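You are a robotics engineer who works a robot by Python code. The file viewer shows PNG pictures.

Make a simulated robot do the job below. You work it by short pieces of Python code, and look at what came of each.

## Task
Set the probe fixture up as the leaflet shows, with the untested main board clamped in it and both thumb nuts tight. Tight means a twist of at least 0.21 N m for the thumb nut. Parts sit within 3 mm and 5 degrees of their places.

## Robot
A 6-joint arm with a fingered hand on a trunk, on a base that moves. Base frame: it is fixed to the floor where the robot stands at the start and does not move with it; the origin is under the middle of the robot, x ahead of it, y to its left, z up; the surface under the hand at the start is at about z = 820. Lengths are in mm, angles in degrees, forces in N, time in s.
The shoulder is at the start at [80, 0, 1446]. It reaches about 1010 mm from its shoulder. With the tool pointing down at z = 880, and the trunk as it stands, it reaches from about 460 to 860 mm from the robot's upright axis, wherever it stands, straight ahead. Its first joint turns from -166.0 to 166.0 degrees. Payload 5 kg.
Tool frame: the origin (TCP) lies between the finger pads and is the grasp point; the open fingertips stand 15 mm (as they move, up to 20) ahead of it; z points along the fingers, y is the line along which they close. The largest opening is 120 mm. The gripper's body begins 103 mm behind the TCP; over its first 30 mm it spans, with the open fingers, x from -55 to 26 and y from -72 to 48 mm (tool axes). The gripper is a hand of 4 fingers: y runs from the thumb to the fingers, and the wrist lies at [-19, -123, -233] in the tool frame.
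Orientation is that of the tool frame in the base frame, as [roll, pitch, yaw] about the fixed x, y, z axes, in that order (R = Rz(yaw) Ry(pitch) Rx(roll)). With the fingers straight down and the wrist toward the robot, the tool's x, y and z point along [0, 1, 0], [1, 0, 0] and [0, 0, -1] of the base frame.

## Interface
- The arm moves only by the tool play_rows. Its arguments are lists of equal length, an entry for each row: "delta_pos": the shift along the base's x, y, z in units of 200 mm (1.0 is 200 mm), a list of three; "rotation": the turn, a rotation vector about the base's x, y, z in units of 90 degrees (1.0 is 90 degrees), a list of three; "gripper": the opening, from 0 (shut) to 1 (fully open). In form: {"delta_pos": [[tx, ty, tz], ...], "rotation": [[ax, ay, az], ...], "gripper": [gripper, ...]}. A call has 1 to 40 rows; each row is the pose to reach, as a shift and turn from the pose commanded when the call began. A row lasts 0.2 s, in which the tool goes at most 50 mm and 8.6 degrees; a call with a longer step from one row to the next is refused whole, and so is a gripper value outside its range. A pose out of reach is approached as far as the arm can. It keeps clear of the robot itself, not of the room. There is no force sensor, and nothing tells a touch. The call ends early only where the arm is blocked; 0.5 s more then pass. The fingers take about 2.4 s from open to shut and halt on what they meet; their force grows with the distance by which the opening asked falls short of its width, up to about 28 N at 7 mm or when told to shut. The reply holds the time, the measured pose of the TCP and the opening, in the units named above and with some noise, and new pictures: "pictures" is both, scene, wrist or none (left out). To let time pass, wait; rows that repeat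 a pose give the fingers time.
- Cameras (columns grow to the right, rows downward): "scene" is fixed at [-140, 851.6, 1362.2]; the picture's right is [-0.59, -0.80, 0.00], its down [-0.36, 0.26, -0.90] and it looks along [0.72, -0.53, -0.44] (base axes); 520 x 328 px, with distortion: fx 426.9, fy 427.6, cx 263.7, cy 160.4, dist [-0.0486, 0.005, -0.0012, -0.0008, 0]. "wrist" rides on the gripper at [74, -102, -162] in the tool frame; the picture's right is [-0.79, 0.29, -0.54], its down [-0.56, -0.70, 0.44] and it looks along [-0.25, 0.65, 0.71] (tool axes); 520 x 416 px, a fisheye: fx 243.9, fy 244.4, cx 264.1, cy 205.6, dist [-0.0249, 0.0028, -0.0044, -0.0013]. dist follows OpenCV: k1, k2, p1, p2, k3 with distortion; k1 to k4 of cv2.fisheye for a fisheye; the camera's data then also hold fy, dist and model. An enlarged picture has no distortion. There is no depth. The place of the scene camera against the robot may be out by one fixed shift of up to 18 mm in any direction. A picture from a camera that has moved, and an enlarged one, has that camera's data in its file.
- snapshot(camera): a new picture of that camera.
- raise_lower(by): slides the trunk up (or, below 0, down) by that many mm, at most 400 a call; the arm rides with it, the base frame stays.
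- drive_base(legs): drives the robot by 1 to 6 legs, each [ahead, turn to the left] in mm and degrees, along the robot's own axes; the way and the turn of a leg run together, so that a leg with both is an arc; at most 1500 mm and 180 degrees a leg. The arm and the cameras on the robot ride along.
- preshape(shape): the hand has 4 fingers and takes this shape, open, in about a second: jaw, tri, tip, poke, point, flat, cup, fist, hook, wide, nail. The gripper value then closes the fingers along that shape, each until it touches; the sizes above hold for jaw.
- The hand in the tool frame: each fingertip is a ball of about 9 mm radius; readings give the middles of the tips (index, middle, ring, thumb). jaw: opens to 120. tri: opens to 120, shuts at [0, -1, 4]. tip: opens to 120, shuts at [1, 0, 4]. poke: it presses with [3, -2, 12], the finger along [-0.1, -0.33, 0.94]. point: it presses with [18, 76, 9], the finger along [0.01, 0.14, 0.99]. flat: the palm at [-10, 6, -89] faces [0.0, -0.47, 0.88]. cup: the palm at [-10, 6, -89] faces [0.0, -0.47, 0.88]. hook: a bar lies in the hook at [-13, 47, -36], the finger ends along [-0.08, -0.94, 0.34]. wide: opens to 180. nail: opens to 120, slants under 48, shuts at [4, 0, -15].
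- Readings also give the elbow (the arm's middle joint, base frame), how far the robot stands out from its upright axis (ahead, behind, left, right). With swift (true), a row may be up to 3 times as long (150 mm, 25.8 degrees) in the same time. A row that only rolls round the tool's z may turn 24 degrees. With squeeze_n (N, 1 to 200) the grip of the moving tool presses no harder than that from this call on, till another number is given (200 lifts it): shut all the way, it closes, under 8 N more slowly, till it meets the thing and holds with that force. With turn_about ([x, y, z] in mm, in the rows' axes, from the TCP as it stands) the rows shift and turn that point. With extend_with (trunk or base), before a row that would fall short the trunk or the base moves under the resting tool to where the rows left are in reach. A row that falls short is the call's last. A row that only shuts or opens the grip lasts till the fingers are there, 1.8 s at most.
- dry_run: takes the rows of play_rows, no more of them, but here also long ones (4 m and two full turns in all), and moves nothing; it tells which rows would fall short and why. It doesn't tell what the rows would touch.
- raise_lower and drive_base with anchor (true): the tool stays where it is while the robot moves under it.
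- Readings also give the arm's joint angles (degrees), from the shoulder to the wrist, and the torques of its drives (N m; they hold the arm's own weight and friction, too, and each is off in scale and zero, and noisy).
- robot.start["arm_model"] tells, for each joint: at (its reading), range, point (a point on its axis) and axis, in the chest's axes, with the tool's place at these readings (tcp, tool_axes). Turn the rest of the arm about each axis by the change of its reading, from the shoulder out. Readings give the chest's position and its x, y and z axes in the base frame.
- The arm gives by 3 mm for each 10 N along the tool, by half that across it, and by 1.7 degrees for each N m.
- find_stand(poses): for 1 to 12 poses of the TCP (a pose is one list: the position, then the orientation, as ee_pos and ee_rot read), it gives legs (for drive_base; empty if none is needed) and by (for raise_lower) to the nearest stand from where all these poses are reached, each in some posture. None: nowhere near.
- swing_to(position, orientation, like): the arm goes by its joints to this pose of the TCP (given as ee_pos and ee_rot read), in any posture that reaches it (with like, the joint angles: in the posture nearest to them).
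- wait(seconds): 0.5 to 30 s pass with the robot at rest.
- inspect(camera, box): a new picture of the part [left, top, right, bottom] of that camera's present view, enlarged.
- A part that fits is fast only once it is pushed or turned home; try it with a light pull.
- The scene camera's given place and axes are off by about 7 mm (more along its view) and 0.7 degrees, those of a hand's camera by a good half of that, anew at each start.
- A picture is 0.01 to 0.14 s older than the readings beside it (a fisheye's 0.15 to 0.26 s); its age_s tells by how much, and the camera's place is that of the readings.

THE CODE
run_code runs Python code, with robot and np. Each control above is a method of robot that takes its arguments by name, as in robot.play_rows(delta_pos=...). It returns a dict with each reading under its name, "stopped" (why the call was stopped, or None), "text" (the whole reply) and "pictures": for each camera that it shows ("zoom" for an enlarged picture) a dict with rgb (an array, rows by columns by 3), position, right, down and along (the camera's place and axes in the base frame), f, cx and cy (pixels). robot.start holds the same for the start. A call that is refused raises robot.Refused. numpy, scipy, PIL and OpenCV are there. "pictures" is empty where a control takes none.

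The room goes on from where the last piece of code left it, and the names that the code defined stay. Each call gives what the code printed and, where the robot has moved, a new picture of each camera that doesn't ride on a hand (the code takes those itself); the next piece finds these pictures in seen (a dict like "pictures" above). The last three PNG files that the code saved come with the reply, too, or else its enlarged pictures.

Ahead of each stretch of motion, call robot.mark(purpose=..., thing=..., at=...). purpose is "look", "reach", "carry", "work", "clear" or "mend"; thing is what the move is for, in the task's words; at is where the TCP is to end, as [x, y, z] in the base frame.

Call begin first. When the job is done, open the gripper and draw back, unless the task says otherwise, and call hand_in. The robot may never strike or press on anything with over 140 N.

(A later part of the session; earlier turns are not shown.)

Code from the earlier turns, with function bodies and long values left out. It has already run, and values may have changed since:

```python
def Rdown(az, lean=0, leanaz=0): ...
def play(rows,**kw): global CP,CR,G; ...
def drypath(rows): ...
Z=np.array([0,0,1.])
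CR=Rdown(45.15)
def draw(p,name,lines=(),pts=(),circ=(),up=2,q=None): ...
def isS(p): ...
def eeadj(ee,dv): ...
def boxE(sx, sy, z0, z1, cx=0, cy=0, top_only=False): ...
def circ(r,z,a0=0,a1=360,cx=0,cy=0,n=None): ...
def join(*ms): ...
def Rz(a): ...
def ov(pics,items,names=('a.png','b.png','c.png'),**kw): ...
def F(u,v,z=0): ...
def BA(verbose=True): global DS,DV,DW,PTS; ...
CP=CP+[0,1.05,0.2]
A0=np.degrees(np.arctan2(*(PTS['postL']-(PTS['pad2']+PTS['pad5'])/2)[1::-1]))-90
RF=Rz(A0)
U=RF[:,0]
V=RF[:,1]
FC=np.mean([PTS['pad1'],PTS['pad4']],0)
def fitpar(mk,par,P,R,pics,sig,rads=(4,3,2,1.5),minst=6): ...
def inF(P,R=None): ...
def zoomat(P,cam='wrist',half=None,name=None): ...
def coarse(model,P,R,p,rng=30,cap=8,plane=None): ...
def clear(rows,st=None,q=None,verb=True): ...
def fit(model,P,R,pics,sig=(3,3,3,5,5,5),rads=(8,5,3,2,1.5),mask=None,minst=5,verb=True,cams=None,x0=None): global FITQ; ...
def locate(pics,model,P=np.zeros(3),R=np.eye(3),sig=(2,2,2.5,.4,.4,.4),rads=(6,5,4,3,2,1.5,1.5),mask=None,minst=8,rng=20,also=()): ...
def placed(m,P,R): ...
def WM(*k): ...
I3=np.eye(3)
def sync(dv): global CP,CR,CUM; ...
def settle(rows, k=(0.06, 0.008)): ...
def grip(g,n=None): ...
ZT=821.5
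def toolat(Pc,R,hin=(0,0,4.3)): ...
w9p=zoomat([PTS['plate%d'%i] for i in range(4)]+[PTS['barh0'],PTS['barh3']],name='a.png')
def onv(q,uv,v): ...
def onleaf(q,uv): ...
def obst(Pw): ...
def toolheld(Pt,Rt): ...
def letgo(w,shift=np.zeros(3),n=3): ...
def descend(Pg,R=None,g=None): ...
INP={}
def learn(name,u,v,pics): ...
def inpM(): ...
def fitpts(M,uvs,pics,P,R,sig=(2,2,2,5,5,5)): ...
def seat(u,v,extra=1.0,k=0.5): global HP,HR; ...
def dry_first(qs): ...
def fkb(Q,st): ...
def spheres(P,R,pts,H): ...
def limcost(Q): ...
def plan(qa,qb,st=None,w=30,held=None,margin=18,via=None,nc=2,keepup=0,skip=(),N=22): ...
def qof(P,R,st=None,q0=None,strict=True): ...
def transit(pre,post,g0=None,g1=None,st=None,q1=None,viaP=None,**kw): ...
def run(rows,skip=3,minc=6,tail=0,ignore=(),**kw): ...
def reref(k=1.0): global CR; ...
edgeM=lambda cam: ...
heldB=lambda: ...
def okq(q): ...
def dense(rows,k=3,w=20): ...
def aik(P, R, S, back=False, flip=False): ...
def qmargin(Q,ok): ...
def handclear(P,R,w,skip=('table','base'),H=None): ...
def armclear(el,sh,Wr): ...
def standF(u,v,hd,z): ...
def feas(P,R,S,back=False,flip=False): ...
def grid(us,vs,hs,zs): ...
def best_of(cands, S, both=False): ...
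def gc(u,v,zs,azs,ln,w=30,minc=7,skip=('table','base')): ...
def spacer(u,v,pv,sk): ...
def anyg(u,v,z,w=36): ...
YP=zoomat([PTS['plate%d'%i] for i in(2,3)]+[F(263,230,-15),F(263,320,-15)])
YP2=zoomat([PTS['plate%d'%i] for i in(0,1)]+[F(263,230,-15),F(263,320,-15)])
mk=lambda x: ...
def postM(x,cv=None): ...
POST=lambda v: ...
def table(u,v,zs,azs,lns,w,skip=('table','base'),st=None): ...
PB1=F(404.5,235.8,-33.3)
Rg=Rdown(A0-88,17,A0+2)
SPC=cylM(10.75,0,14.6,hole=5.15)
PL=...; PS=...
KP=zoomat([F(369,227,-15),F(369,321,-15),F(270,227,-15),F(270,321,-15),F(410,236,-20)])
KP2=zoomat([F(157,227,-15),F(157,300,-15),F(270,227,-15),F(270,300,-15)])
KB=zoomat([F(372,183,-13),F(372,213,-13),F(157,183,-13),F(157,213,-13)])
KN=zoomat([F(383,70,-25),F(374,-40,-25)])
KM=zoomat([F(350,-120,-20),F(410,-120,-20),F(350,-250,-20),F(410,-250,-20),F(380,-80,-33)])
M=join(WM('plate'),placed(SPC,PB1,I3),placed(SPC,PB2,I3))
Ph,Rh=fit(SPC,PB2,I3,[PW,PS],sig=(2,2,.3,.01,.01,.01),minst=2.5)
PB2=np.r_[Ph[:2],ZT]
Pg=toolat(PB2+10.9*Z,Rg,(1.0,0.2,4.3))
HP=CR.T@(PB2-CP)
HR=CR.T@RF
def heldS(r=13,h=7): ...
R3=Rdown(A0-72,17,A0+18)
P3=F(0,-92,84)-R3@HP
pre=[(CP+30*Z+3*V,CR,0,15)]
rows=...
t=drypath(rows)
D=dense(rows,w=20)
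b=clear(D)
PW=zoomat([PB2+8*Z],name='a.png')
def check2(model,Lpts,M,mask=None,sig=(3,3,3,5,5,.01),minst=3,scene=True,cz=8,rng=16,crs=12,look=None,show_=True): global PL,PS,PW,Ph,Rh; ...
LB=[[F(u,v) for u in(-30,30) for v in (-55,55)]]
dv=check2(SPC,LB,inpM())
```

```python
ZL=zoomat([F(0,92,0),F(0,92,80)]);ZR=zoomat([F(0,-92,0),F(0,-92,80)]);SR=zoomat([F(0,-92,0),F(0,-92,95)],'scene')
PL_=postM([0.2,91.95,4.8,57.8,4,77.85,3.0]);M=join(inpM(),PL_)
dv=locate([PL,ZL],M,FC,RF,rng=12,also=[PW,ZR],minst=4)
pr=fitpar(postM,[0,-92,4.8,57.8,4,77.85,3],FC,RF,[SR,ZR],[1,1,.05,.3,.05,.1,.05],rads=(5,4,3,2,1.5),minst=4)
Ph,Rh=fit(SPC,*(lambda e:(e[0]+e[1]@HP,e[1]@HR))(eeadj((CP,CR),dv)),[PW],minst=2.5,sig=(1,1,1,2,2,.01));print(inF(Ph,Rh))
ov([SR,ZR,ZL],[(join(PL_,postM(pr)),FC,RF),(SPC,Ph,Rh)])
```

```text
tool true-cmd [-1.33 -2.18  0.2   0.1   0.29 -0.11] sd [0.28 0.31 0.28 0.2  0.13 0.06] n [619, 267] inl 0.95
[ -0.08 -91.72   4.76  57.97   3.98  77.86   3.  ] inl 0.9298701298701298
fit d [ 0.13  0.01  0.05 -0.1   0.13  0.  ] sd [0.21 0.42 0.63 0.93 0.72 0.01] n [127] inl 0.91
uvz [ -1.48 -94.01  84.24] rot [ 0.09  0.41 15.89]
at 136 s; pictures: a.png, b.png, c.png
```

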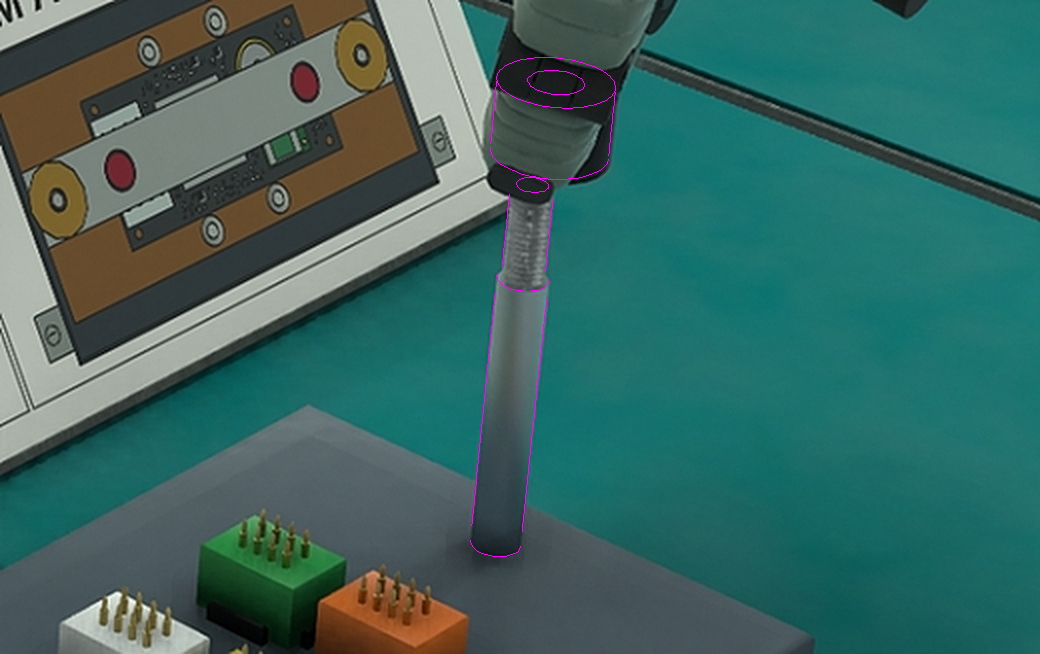

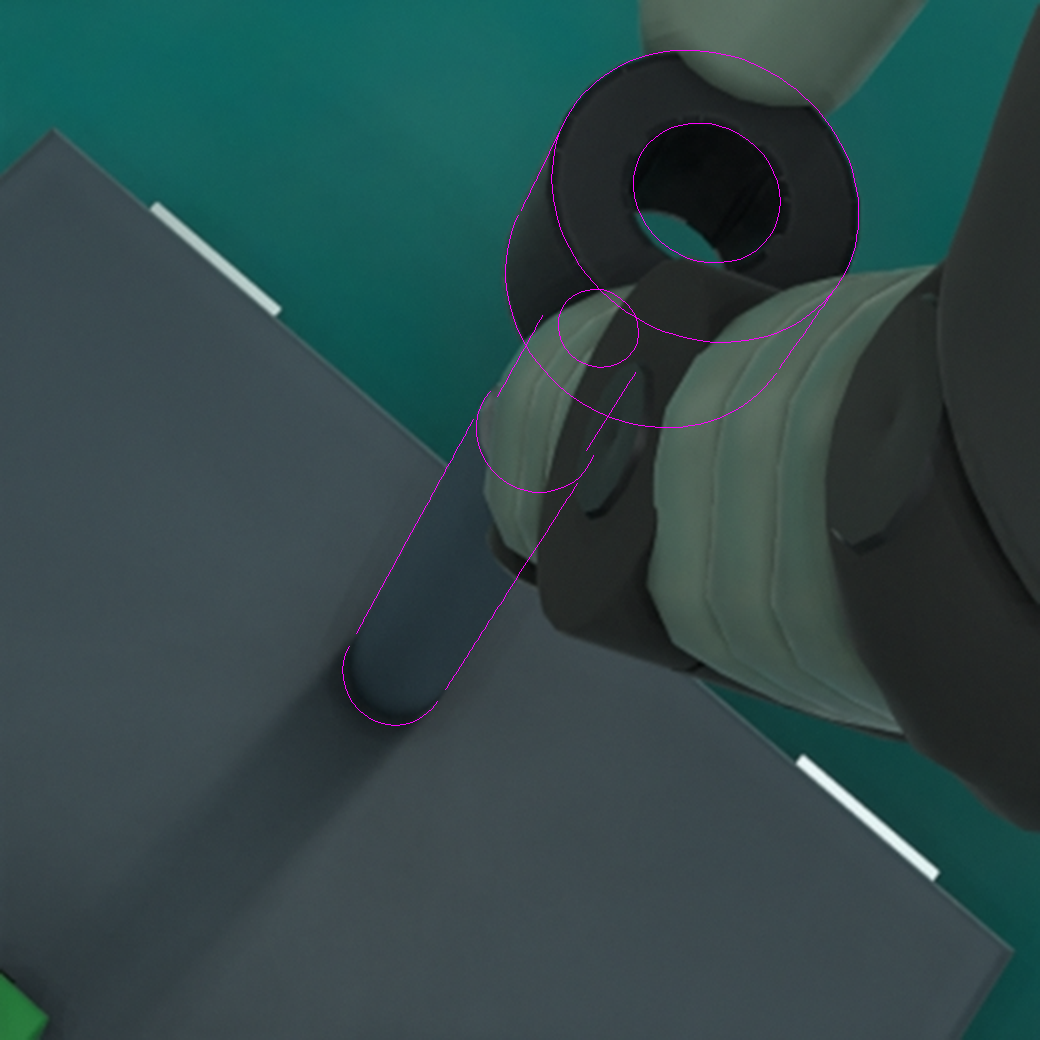

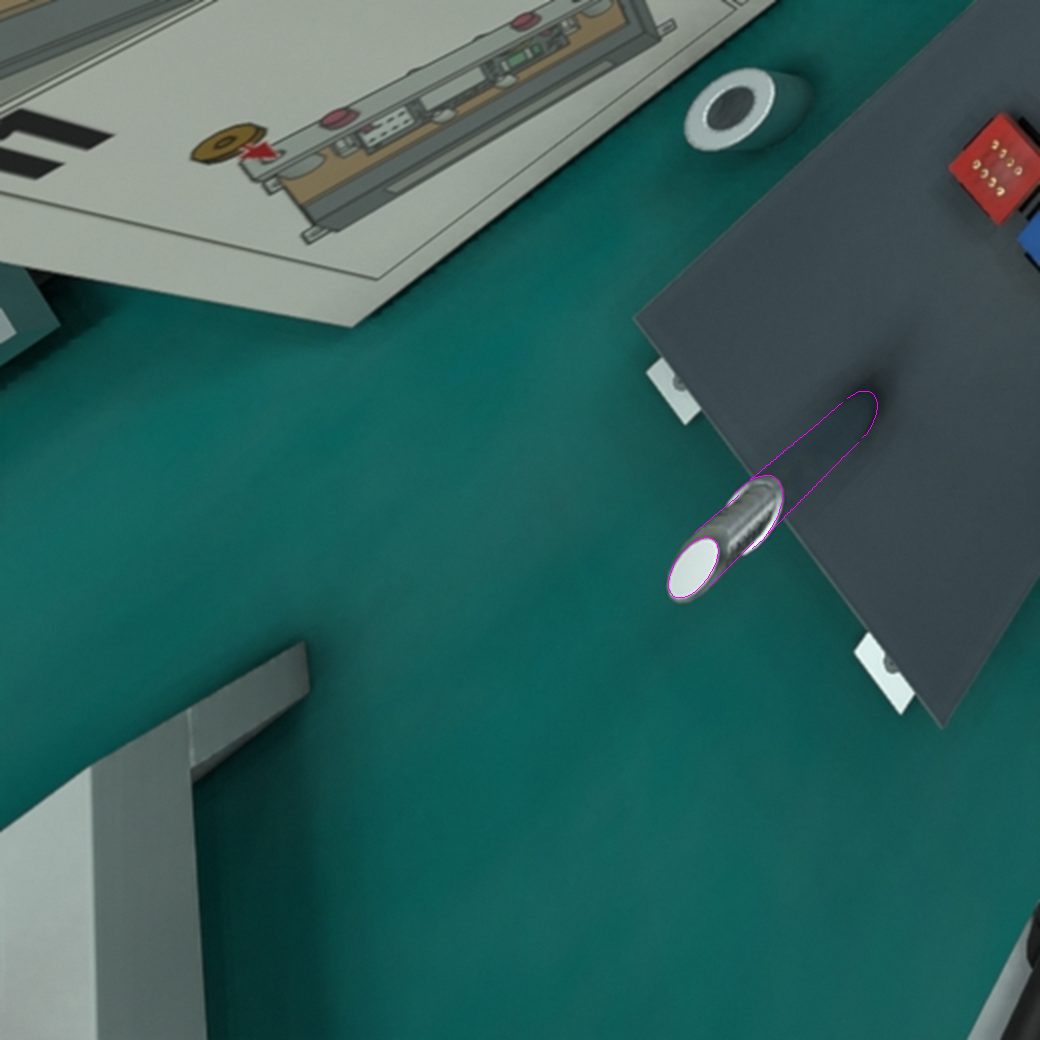

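```python
sync(dv);HP=CR.T@(Ph-CP);HR=CR.T@Rh
PR_=postM([-0.05,-91.8,4.8,57.8,4,77.85,3.0]);PL_=postM([0.2,91.95,4.8,57.8,4,77.85,3.0]);PU={'L':(0.2,91.95),'R':(-0.05,-91.8)}
def hz(side,z,du=0,dv_=0): return (F(PU[side][0]+du,PU[side][1]+dv_,z)-CR@HP,CR,0)
play(settle([hz('R',z) for z in(82,80,76,70,64,61)]))
LP=[[F(0,92,0),F(0,92,80)],[F(0,-92,0),F(0,-92,80)]]
dv=check2(SPC,LB+LP,join(inpM(),PL_,PR_),sig=(1,1,1,2,2,.01),minst=2.5,rng=10,crs=0)
```

```text
t 138.1 stop None pos [421.6, 171.7, 930.9] err [-0.95 -0.79  0.43] rerr [ 0.21 -0.27  0.15] w 15.2
  q [98.3, -21.8, 0.0, 135.3, -17.0, -77.0, 51.9] tq [-1.59, 4.39, 0.5, 11.0, -0.43, 1.21, 0.1] chest [78.3, 235.3, 1441.6] tips [[2.2, 15.7, 5.4], [-11.1, -2.2, -69.2], [-33.3, -4.8, -78.3], [-0.4, -18.1, 3.1]]
tool true-cmd [ 1.58  0.01  1.13  0.03 -0.21  0.08] sd [0.09 0.21 0.26 0.18 0.08 0.04] n [580, 149, 53] inl 0.90
by hand pose uvz [  1.57 -91.94  62.14] rot [ 0.07  0.2  15.97]
fit d [ 0.01 -0.15 -0.06 -1.2   0.04  0.  ] sd [0.16 0.25 0.31 0.82 0.68 0.01] n [126, 67] inl 0.76
seen uvz [  1.56 -92.1   62.08] rot [-1.09  0.53 15.97] axis [0.37 1.15]
at 138 s; pictures: scene, a.png, b.png, c.png
```

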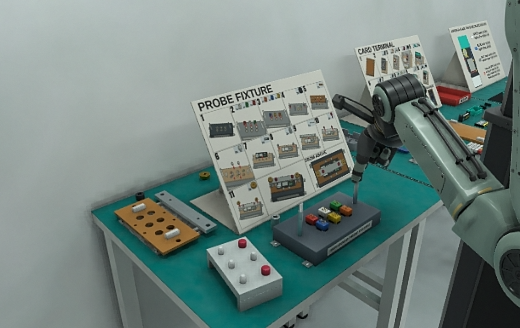

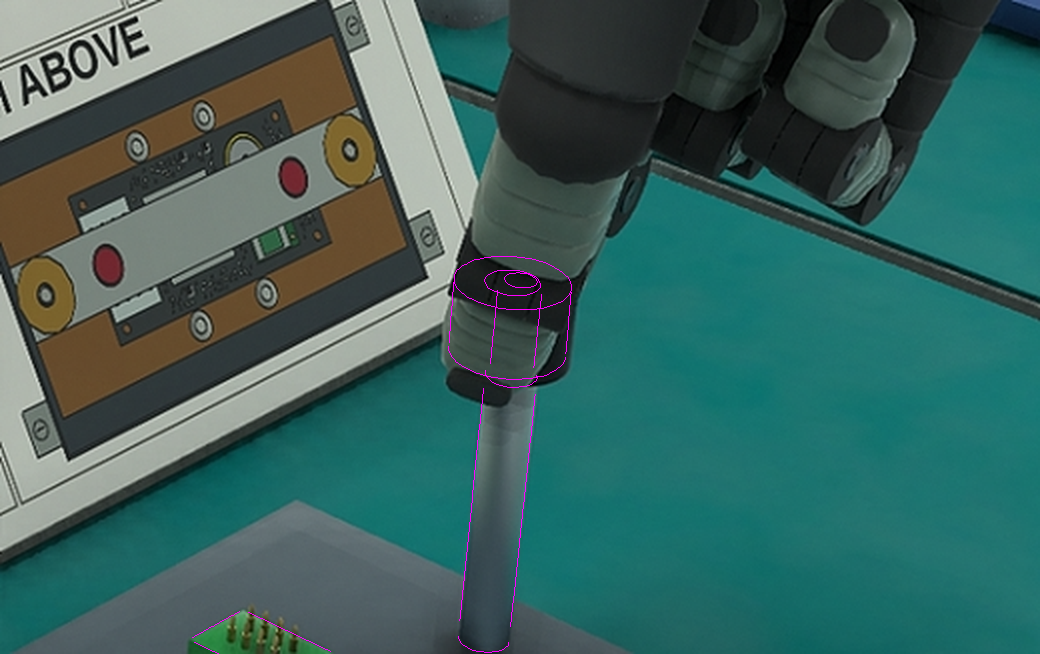

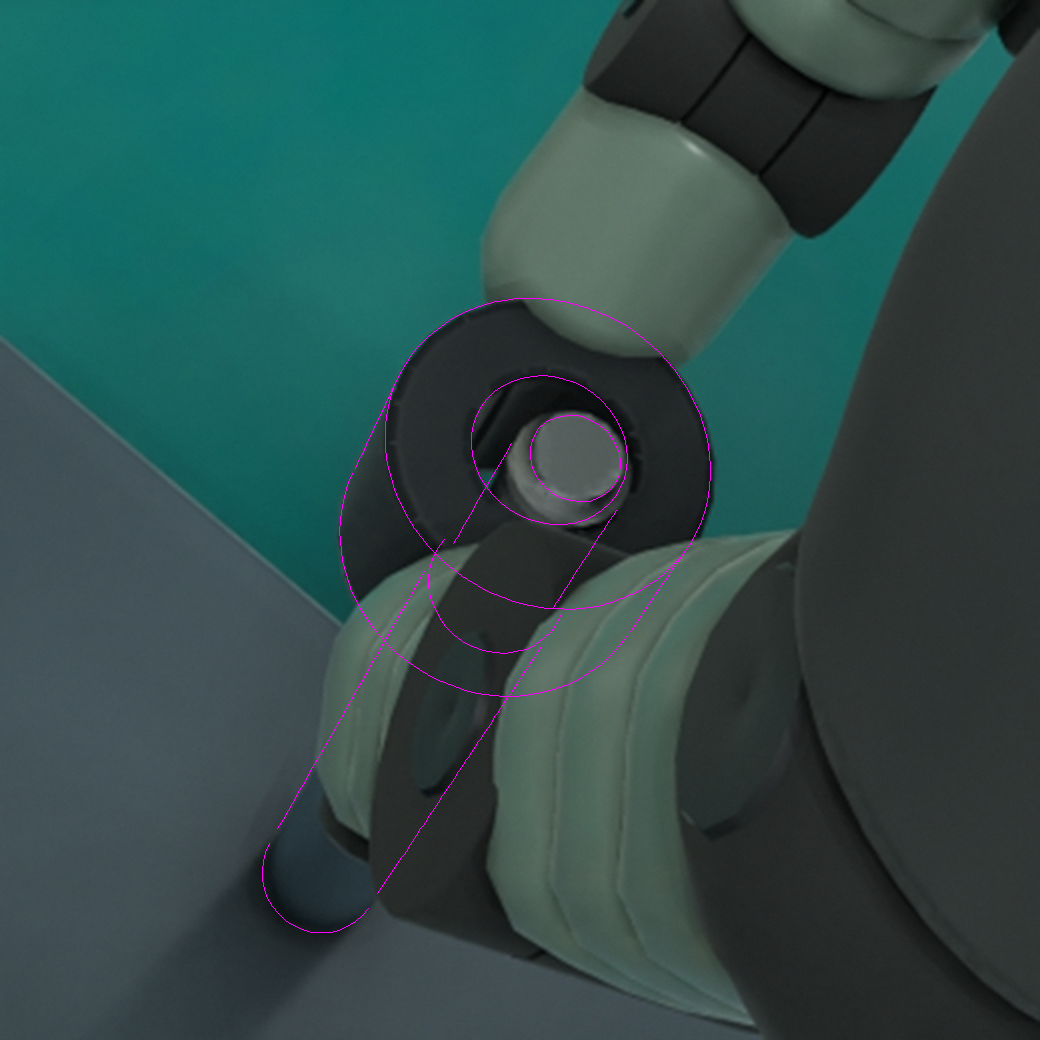

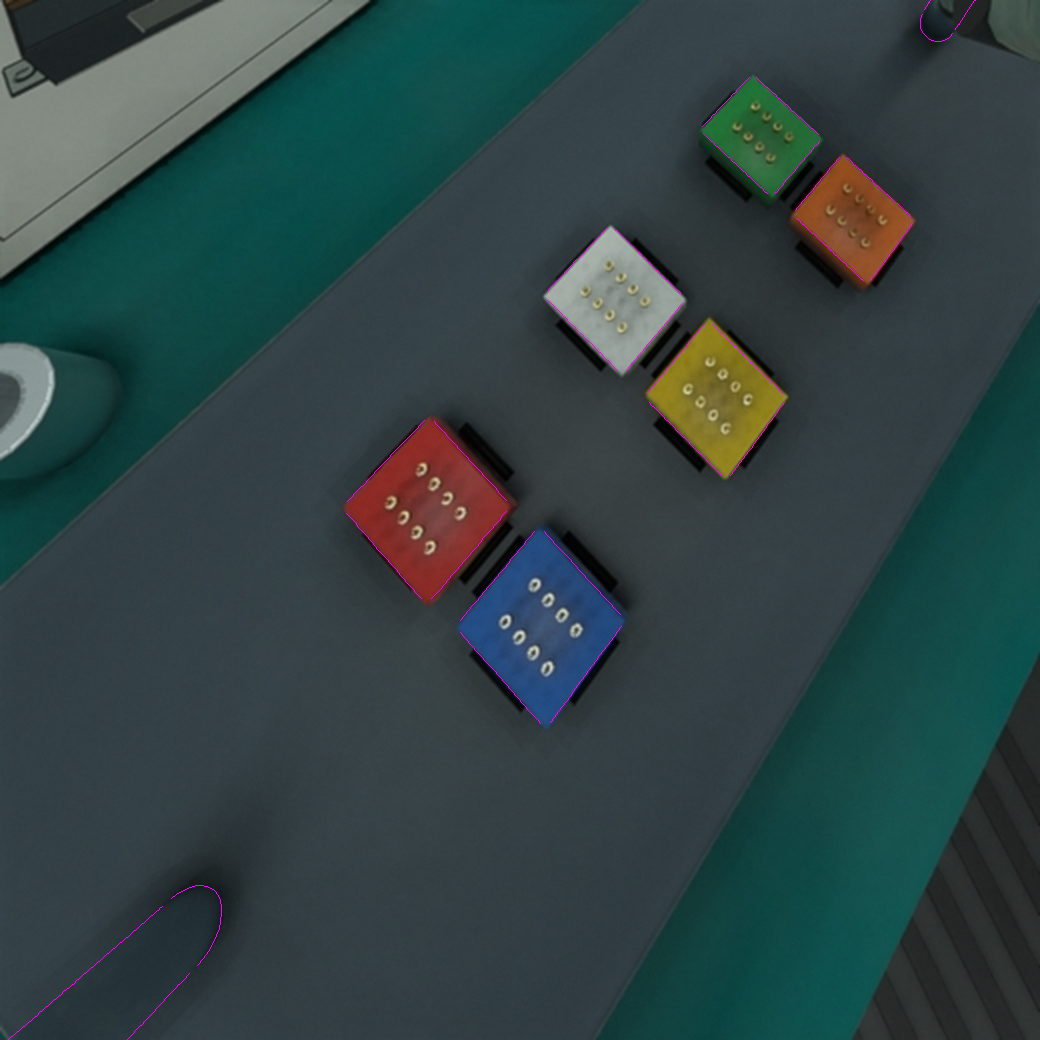

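```python
sync(dv);HP=CR.T@(Ph-CP);HR=CR.T@Rh
play(settle([hz('R',z,0.15) for z in(61,59.5,57.5,55,52)]))
dv=check2(SPC,LB+LP,join(inpM(),PL_,PR_),sig=(1,1,2,3,3,.01),minst=2.5,rng=10,crs=0)
```

```text
t 139.6 stop None pos [421.6, 171.5, 921.1] err [-1.05 -1.14 -0.42] rerr [ 0.18 -0.06  0.07] w 15.2
  q [98.2, -22.4, 0.0, 133.9, -17.2, -75.2, 52.6] tq [-2.05, 4.38, 0.69, 11.3, -0.48, 1.2, 0.16] chest [78.3, 235.3, 1441.6] tips [[2.2, 15.7, 5.4], [-11.1, -2.2, -69.2], [-33.3, -4.8, -78.3], [-0.4, -18.1, 3.1]]
tool true-cmd [ 0.44 -0.59 -0.54  0.02 -0.01  0.01] sd [0.07 0.2  0.25 0.2  0.07 0.03] n [578, 161, 76] inl 0.92
by hand pose uvz [  0.49 -92.42  51.46] rot [-1.07  0.51 15.98]
fit d [ 0.07 -0.14 -0.62  2.11  0.27 -0.  ] sd [0.16 0.23 0.27 0.73 0.68 0.01] n [125, 96] inl 0.79
seen uvz [  0.54 -92.57  50.84] rot [ 1.05  0.27 15.99] axis [ 0.42 -1.  ]
at 140 s; pictures: scene, a.png, b.png, c.png
```

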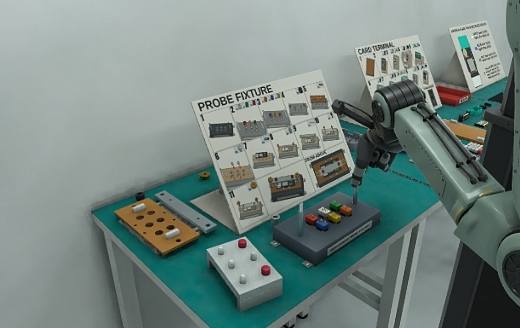

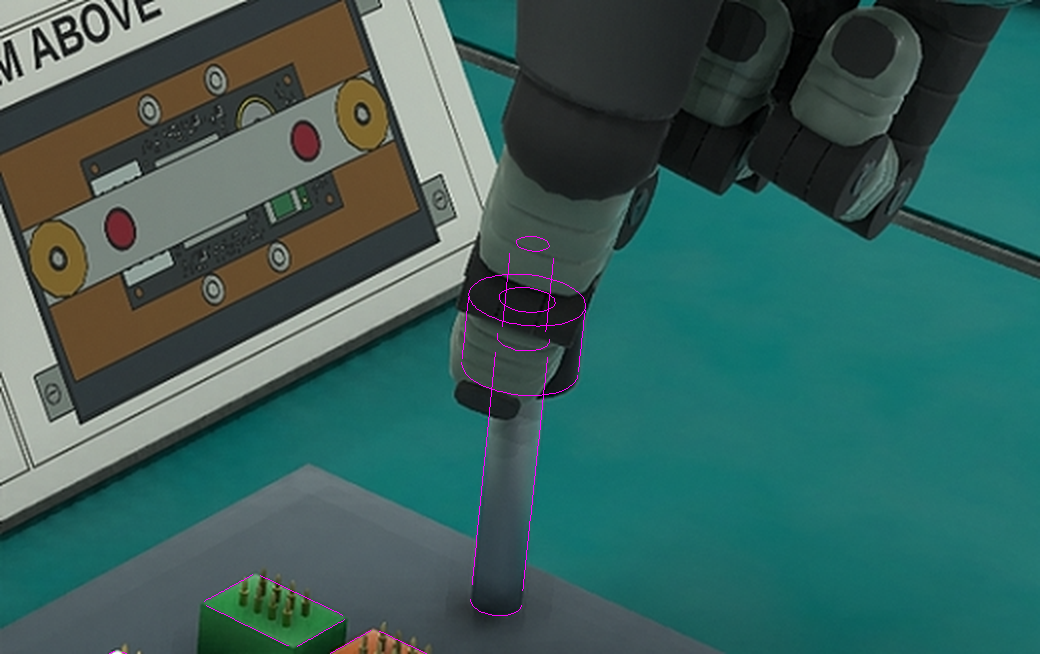

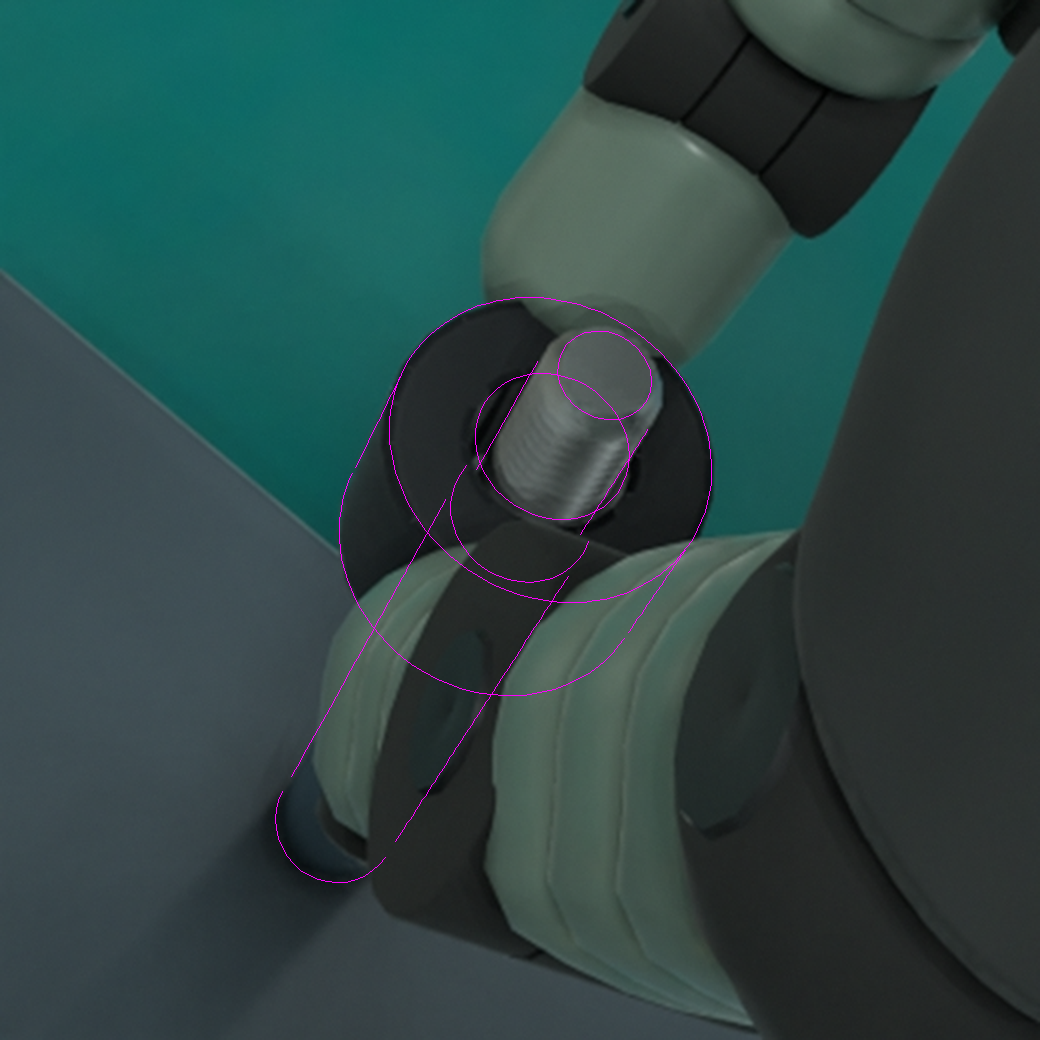

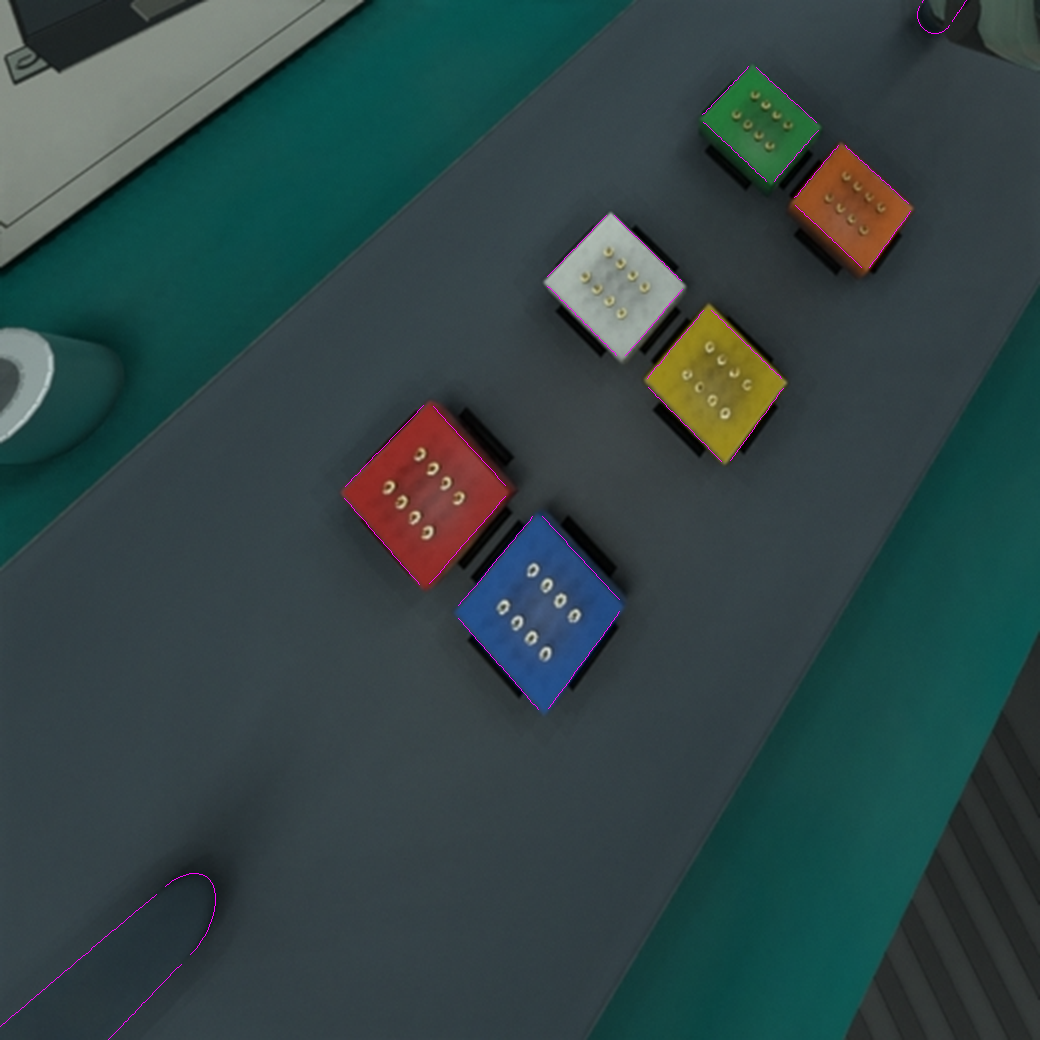

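```python
sync(dv)
play(settle([hz('R',z,0.1,-0.2) for z in(45,33,20,9,3,0.2)]))
dv=check2(SPC,LB+LP,join(inpM(),PL_,PR_),sig=(1,1,2,3,3,.01),minst=2.5,rng=10,crs=0)
```

```text
t 141.7 stop None pos [420.7, 172.0, 870.2] err [-1.91 -0.44  0.48] rerr [ 0.16 -0.05  0.06] w 15.2
  q [98.2, -24.0, 0.0, 126.3, -18.1, -66.3, 55.5] tq [-1.75, 2.97, 0.82, 10.26, -0.6, 0.84, 0.08] chest [78.2, 235.3, 1441.6] tips [[2.2, 15.7, 5.4], [-11.1, -2.2, -69.2], [-33.3, -4.8, -78.3], [-0.4, -18.1, 3.1]]
tool true-cmd [-0.51 -0.41  0.05  0.11  0.01  0.02] sd [0.05 0.05 0.33 0.22 0.07 0.03] n [570, 71, 171] inl 0.91
by hand pose uvz [ -0.5  -92.33   0.26] rot [-0.96  0.5  16.01]
fit d [ 0.46 -0.16 -0.15 -0.22 -1.65  0.  ] sd [0.23 0.3  0.33 1.   0.95 0.01] n [101, 81] inl 0.84
seen uvz [ -0.06 -92.53   0.11] rot [-1.57 -1.06 15.99] axis [-1.26  1.41]
at 142 s; pictures: scene, a.png, b.png, c.png
```

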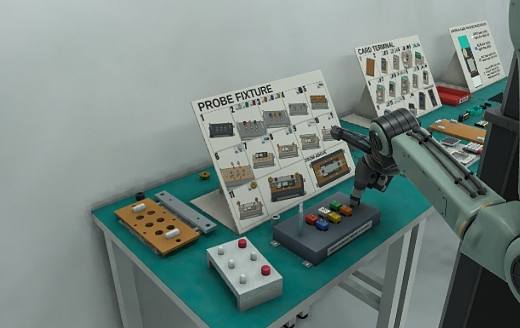

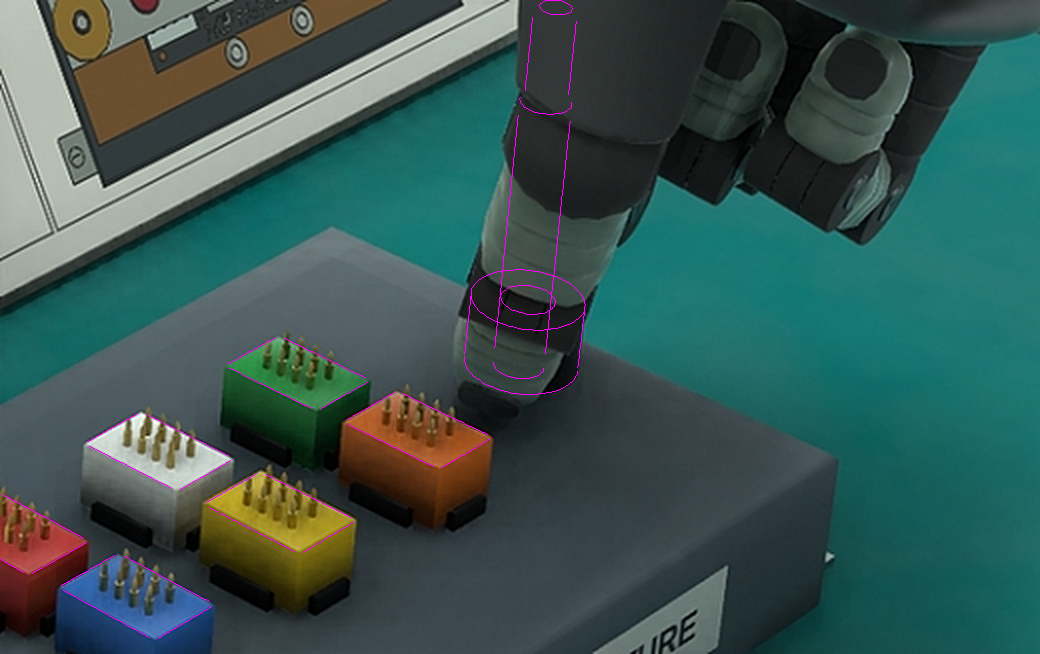

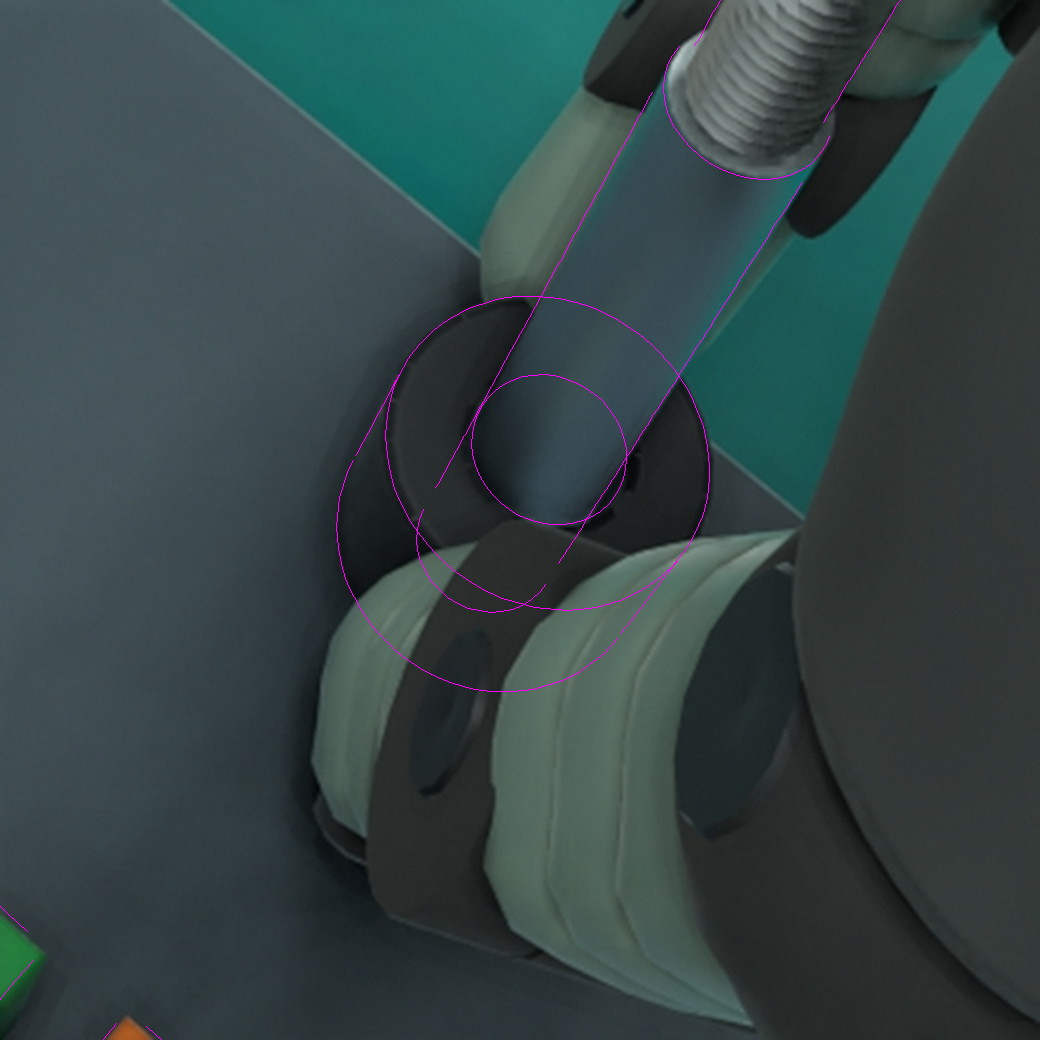

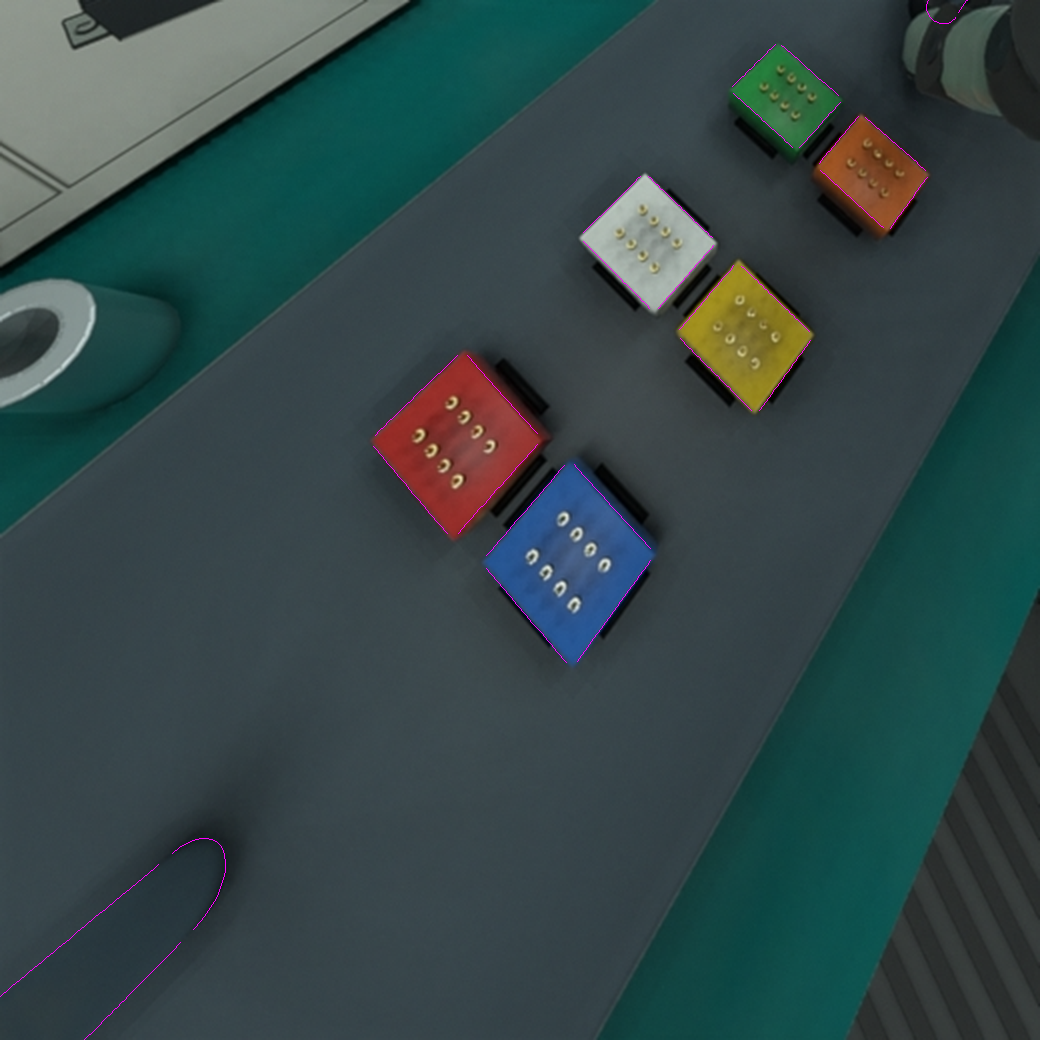

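```python
sync(dv)
Rg=Rdown(A0-71,21,A0+19);Pg=toolat(PB1+10.9*Z,Rg,(1.0,0.2,4.3));print(handclear(Pg,Rg,27),qof(Pg,Rg).round())
robot.mark(purpose='clear',thing='black spacer',at=[float(x) for x in CP+85*Z])
grip(25/120)
pre=[(CP+60*Z,CR,27/120,30),(CP+88*Z,CR,27/120,35)]
rows=settle(transit(pre,[(Pg+48*Z-5*U,Rg,28/120,30),(Pg+16*Z,Rg,28/120,18)],27/120,28/120,viaP=[(F(70,100,150),Rdown(A0-70,20,A0+20)),(F(200,270,110),Rdown(A0-70,20,A0+20))],N=34,margin=22))
t=drypath(rows);print(len(rows),t);b=clear(dense(rows,w=14))[0]
print([handclear(P,R,g*120)['postR'] for P,R,g in dense(rows)[:24]])
if 'every' in t and min(v[0] for k,v in b.items() if k not in('base',))>6:
    play(rows[:4]+[]) if False else None
    robot.mark(purpose='reach',thing='black spacer',at=[float(x) for x in Pg]);play(rows)
    PS=zoomat([PB1+8*Z],'scene');PW=zoomat([PB1+8*Z]);KP=zoomat([F(369,227,-15),F(369,321,-15),F(270,227,-15),F(270,321,-15)])
    M=join(WM('plate'),placed(SPC,PB1,I3))
    dv=locate([PW,KP],M,rng=25,minst=3,rads=(8,5,3,2,1.5,1.5))
    Ph,Rh=fit(SPC,PB1,I3,[PW,PS],sig=(2,2,.3,.01,.01,.01),minst=2.5);print(inF(Ph))
    ov([PS,PW],[(SPC,Ph,Rh)]);ov([KP],[(M,np.zeros(3),I3)],names=['c.png'])
```

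```text
{'leaf': 107.9, 'wall': 23.2, 'leafsup': 120.6, 'postL': 314.7, 'postR': 418.4, 'rack': 213.7, 'leaf2': 757.8, 'plate': 6.5, 'bar': 12.7, 'blocks': 329.6, 'stop': 26.8, 'stop2': 132.9, 'sleeve1': 254.7} [ 52.  44.   0.  30. -44. -63. 117.]
t 142.9 stop None pos [420.5, 171.9, 869.7] err [-1.6  -0.13 -0.07] rerr [ 0.14 -0.02  0.07] w 25.4
  q [98.3, -24.0, 0.0, 126.2, -18.1, -66.3, 55.5] tq [-1.95, 3.91, 0.73, 10.89, -0.45, 0.98, 0.13] chest [78.3, 235.2, 1441.6] tips [[2.1, 21.1, 5.2], [-11.1, -2.2, -69.2], [-33.3, -4.8, -78.3], [1.6, -23.2, 3.6]]
plan cost 398.7 lim 0.0 len 602.0 {'leaf': 21.6, 'postR': 17.2}
22 every row is in reach
clear {'leaf': (18.9, 34, 4), 'wall': (23.1, 65, 4), 'postR': (7.5, 9, 0), 'base': (5.9, 0, 15), 'table': (16.8, 64, 15), 'plate': (15.4, 62, 17), 'bar': (28.7, 64, 54), 'blocks': (10.2, 0, 17)} ikerr 0.0001 qend [ 52.  42.   0.  37. -42. -67. 113.] J6 min -107.0
[7.5, 7.6, 7.7, 7.8, 8.0, 8.1, 8.3, 8.1, 8.7, 7.5, 10.8, 17.1, 25.2, 36.1, 48.5, 61.2, 67.3, 75.2, 84.0, 93.9, 104.7, 115.6, 127.1, 139.0]
t 147.8 stop None pos [790.9, 540.0, 851.1] err [-0.59  0.54 -0.95] rerr [ 0.38 -0.15  0.17] w 25.6
  q [52.0, 42.0, 0.0, 37.1, -41.9, -66.8, 113.1] tq [-1.58, 30.38, 0.87, 10.46, -1.31, 0.11, 0.1] chest [78.8, 235.3, 1441.6] tips [[1.2, 22.2, 5.1], [-11.3, -4.0, -56.4], [-32.0, -8.6, -66.1], [0.3, -23.9, 2.7]]
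tool true-cmd [ 0.15  0.99 -3.    0.13 -0.39  0.38] sd [0.1  0.18 0.34 0.36 0.2  0.07] n [137, 126] inl 0.92
fit d [-0.04  0.05  0.16  0.    0.   -0.  ] sd [0.07 0.1  0.15 0.01 0.01 0.01] n [144, 181] inl 0.92
uvz [404.47 235.85 -33.14]
at 148 s; pictures: scene, a.png, b.png, c.png
```

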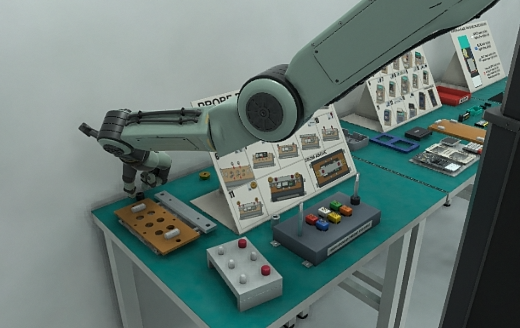

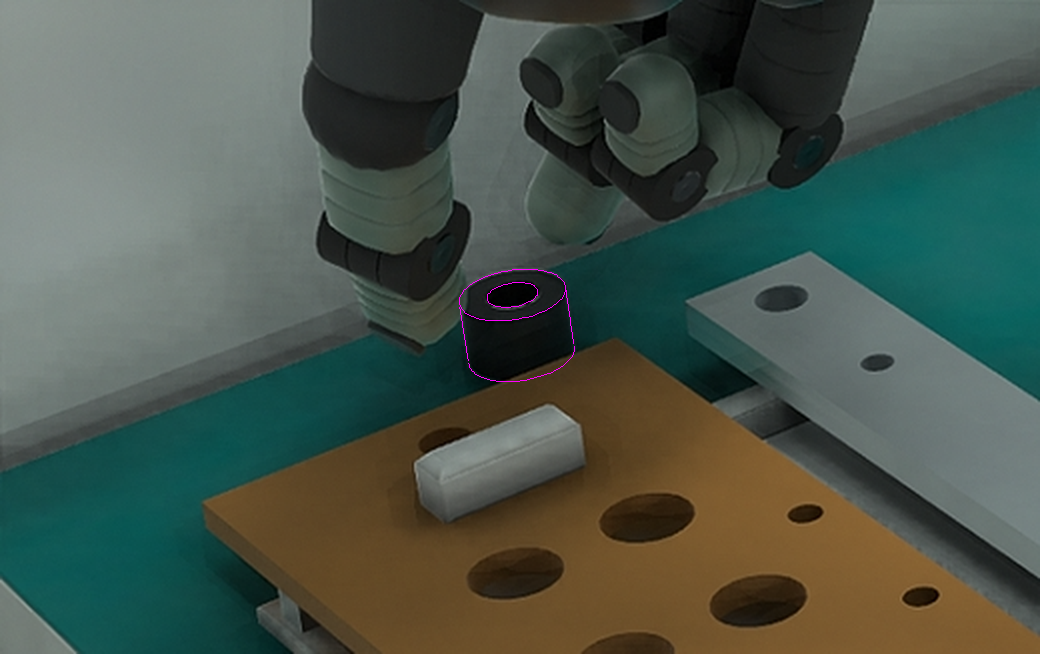

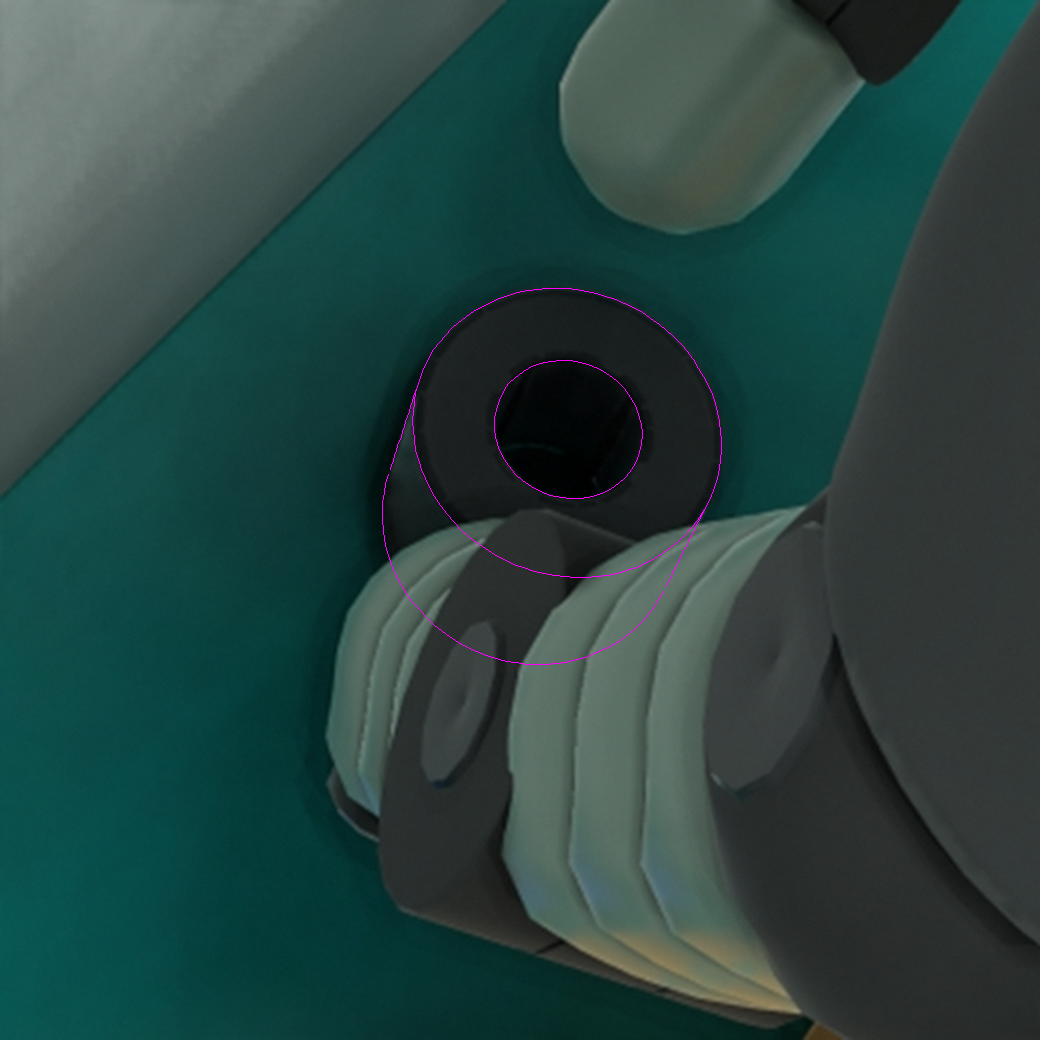

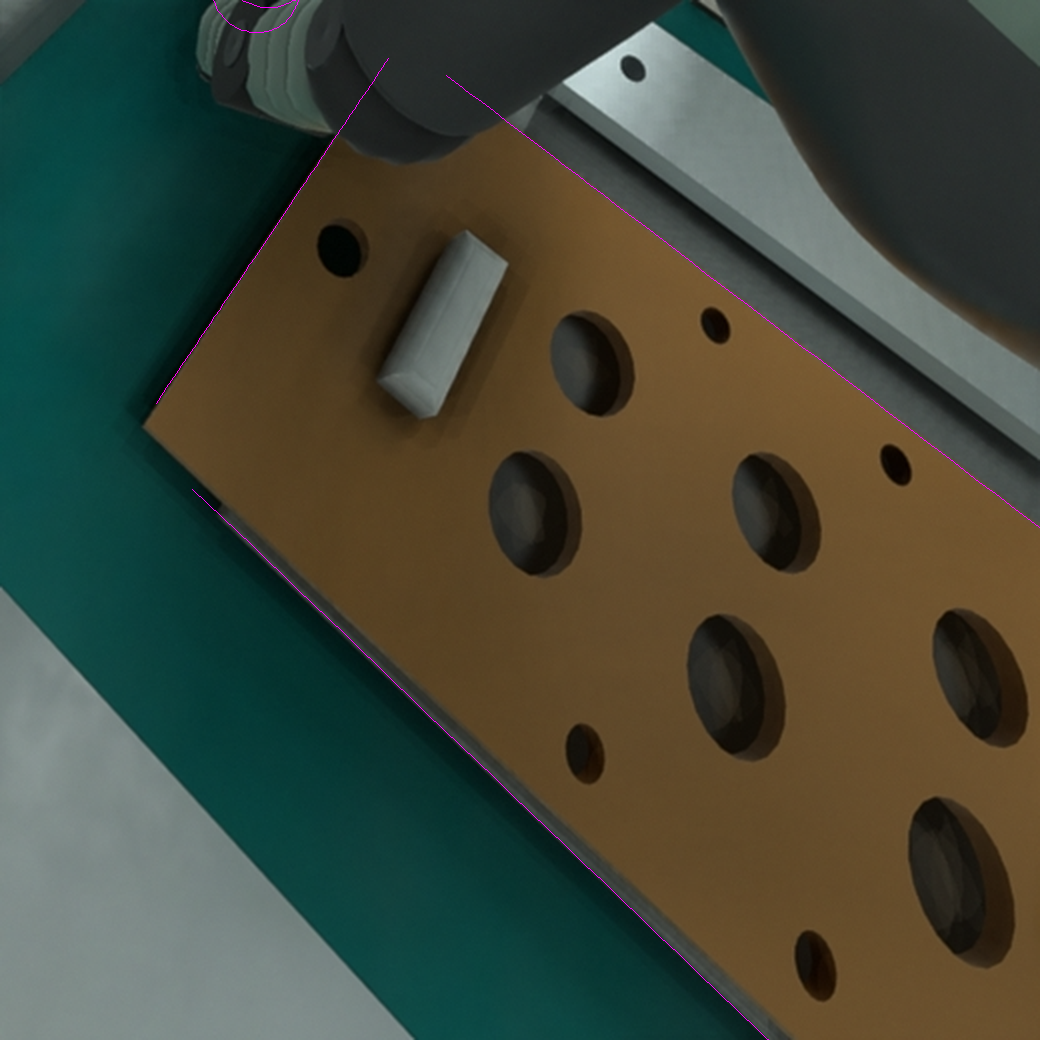

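```python
pc_=np.array([PTS['plate%d'%i] for i in range(4)]);PP=pc_.mean(0);d=pc_[0]+pc_[1]-pc_[2]-pc_[3];RP=Rz(np.degrees(np.arctan2(d[1],d[0])));print(inF(PP,RP))
def plateM(x,edges=True):
    L,Wd,xp,rp,xb,yb,rb,xs,ys,rs=x
    C=[circ(rp,0,cx=s*xp) for s in(-1,1)]+[circ(rb,0,cx=a*xb,cy=s*yb) for a in(-1,0,1) for s in(-1,1)]+[circ(rs,0,cx=a*xs,cy=s*ys) for a in(-1,1) for s in(-1,1)]
    E=[P for P,_ in boxE(L,Wd,-6,0,top_only=True)] if edges else []
    return lambda cam:C+E
SPL=zoomat(list(pc_[2:])+[PP+RP@[20,45,0],PP+RP@[20,-45,0]],'scene')
mk=lambda x:placed(plateM(x[:10]),PP+x[10:13],Rz(x[13])@RP)
x=fitpar(mk,[210,90,92,5.3,40,14,8.5,20,36,3.2,0,0,0,0],np.zeros(3),I3,[w9p,YP,YP2,KP2,SPL],[1,1,1,1,1,1,1,2,2,1,1,1,1,.5],rads=(8,6,4,3,2,1.5))
ov([w9p,YP,SPL],[(mk(x),np.zeros(3),I3)])
```

```text
uvz [263.1  273.95 -15.24] rot [0.   0.   1.23]
[209.93  90.24  91.86   5.3   39.89  14.05   8.84  19.96  36.63   3.26  -0.02  -0.03   0.02  -0.05] inl 0.9538000352671486
at 148 s; pictures: a.png, b.png, c.png
```

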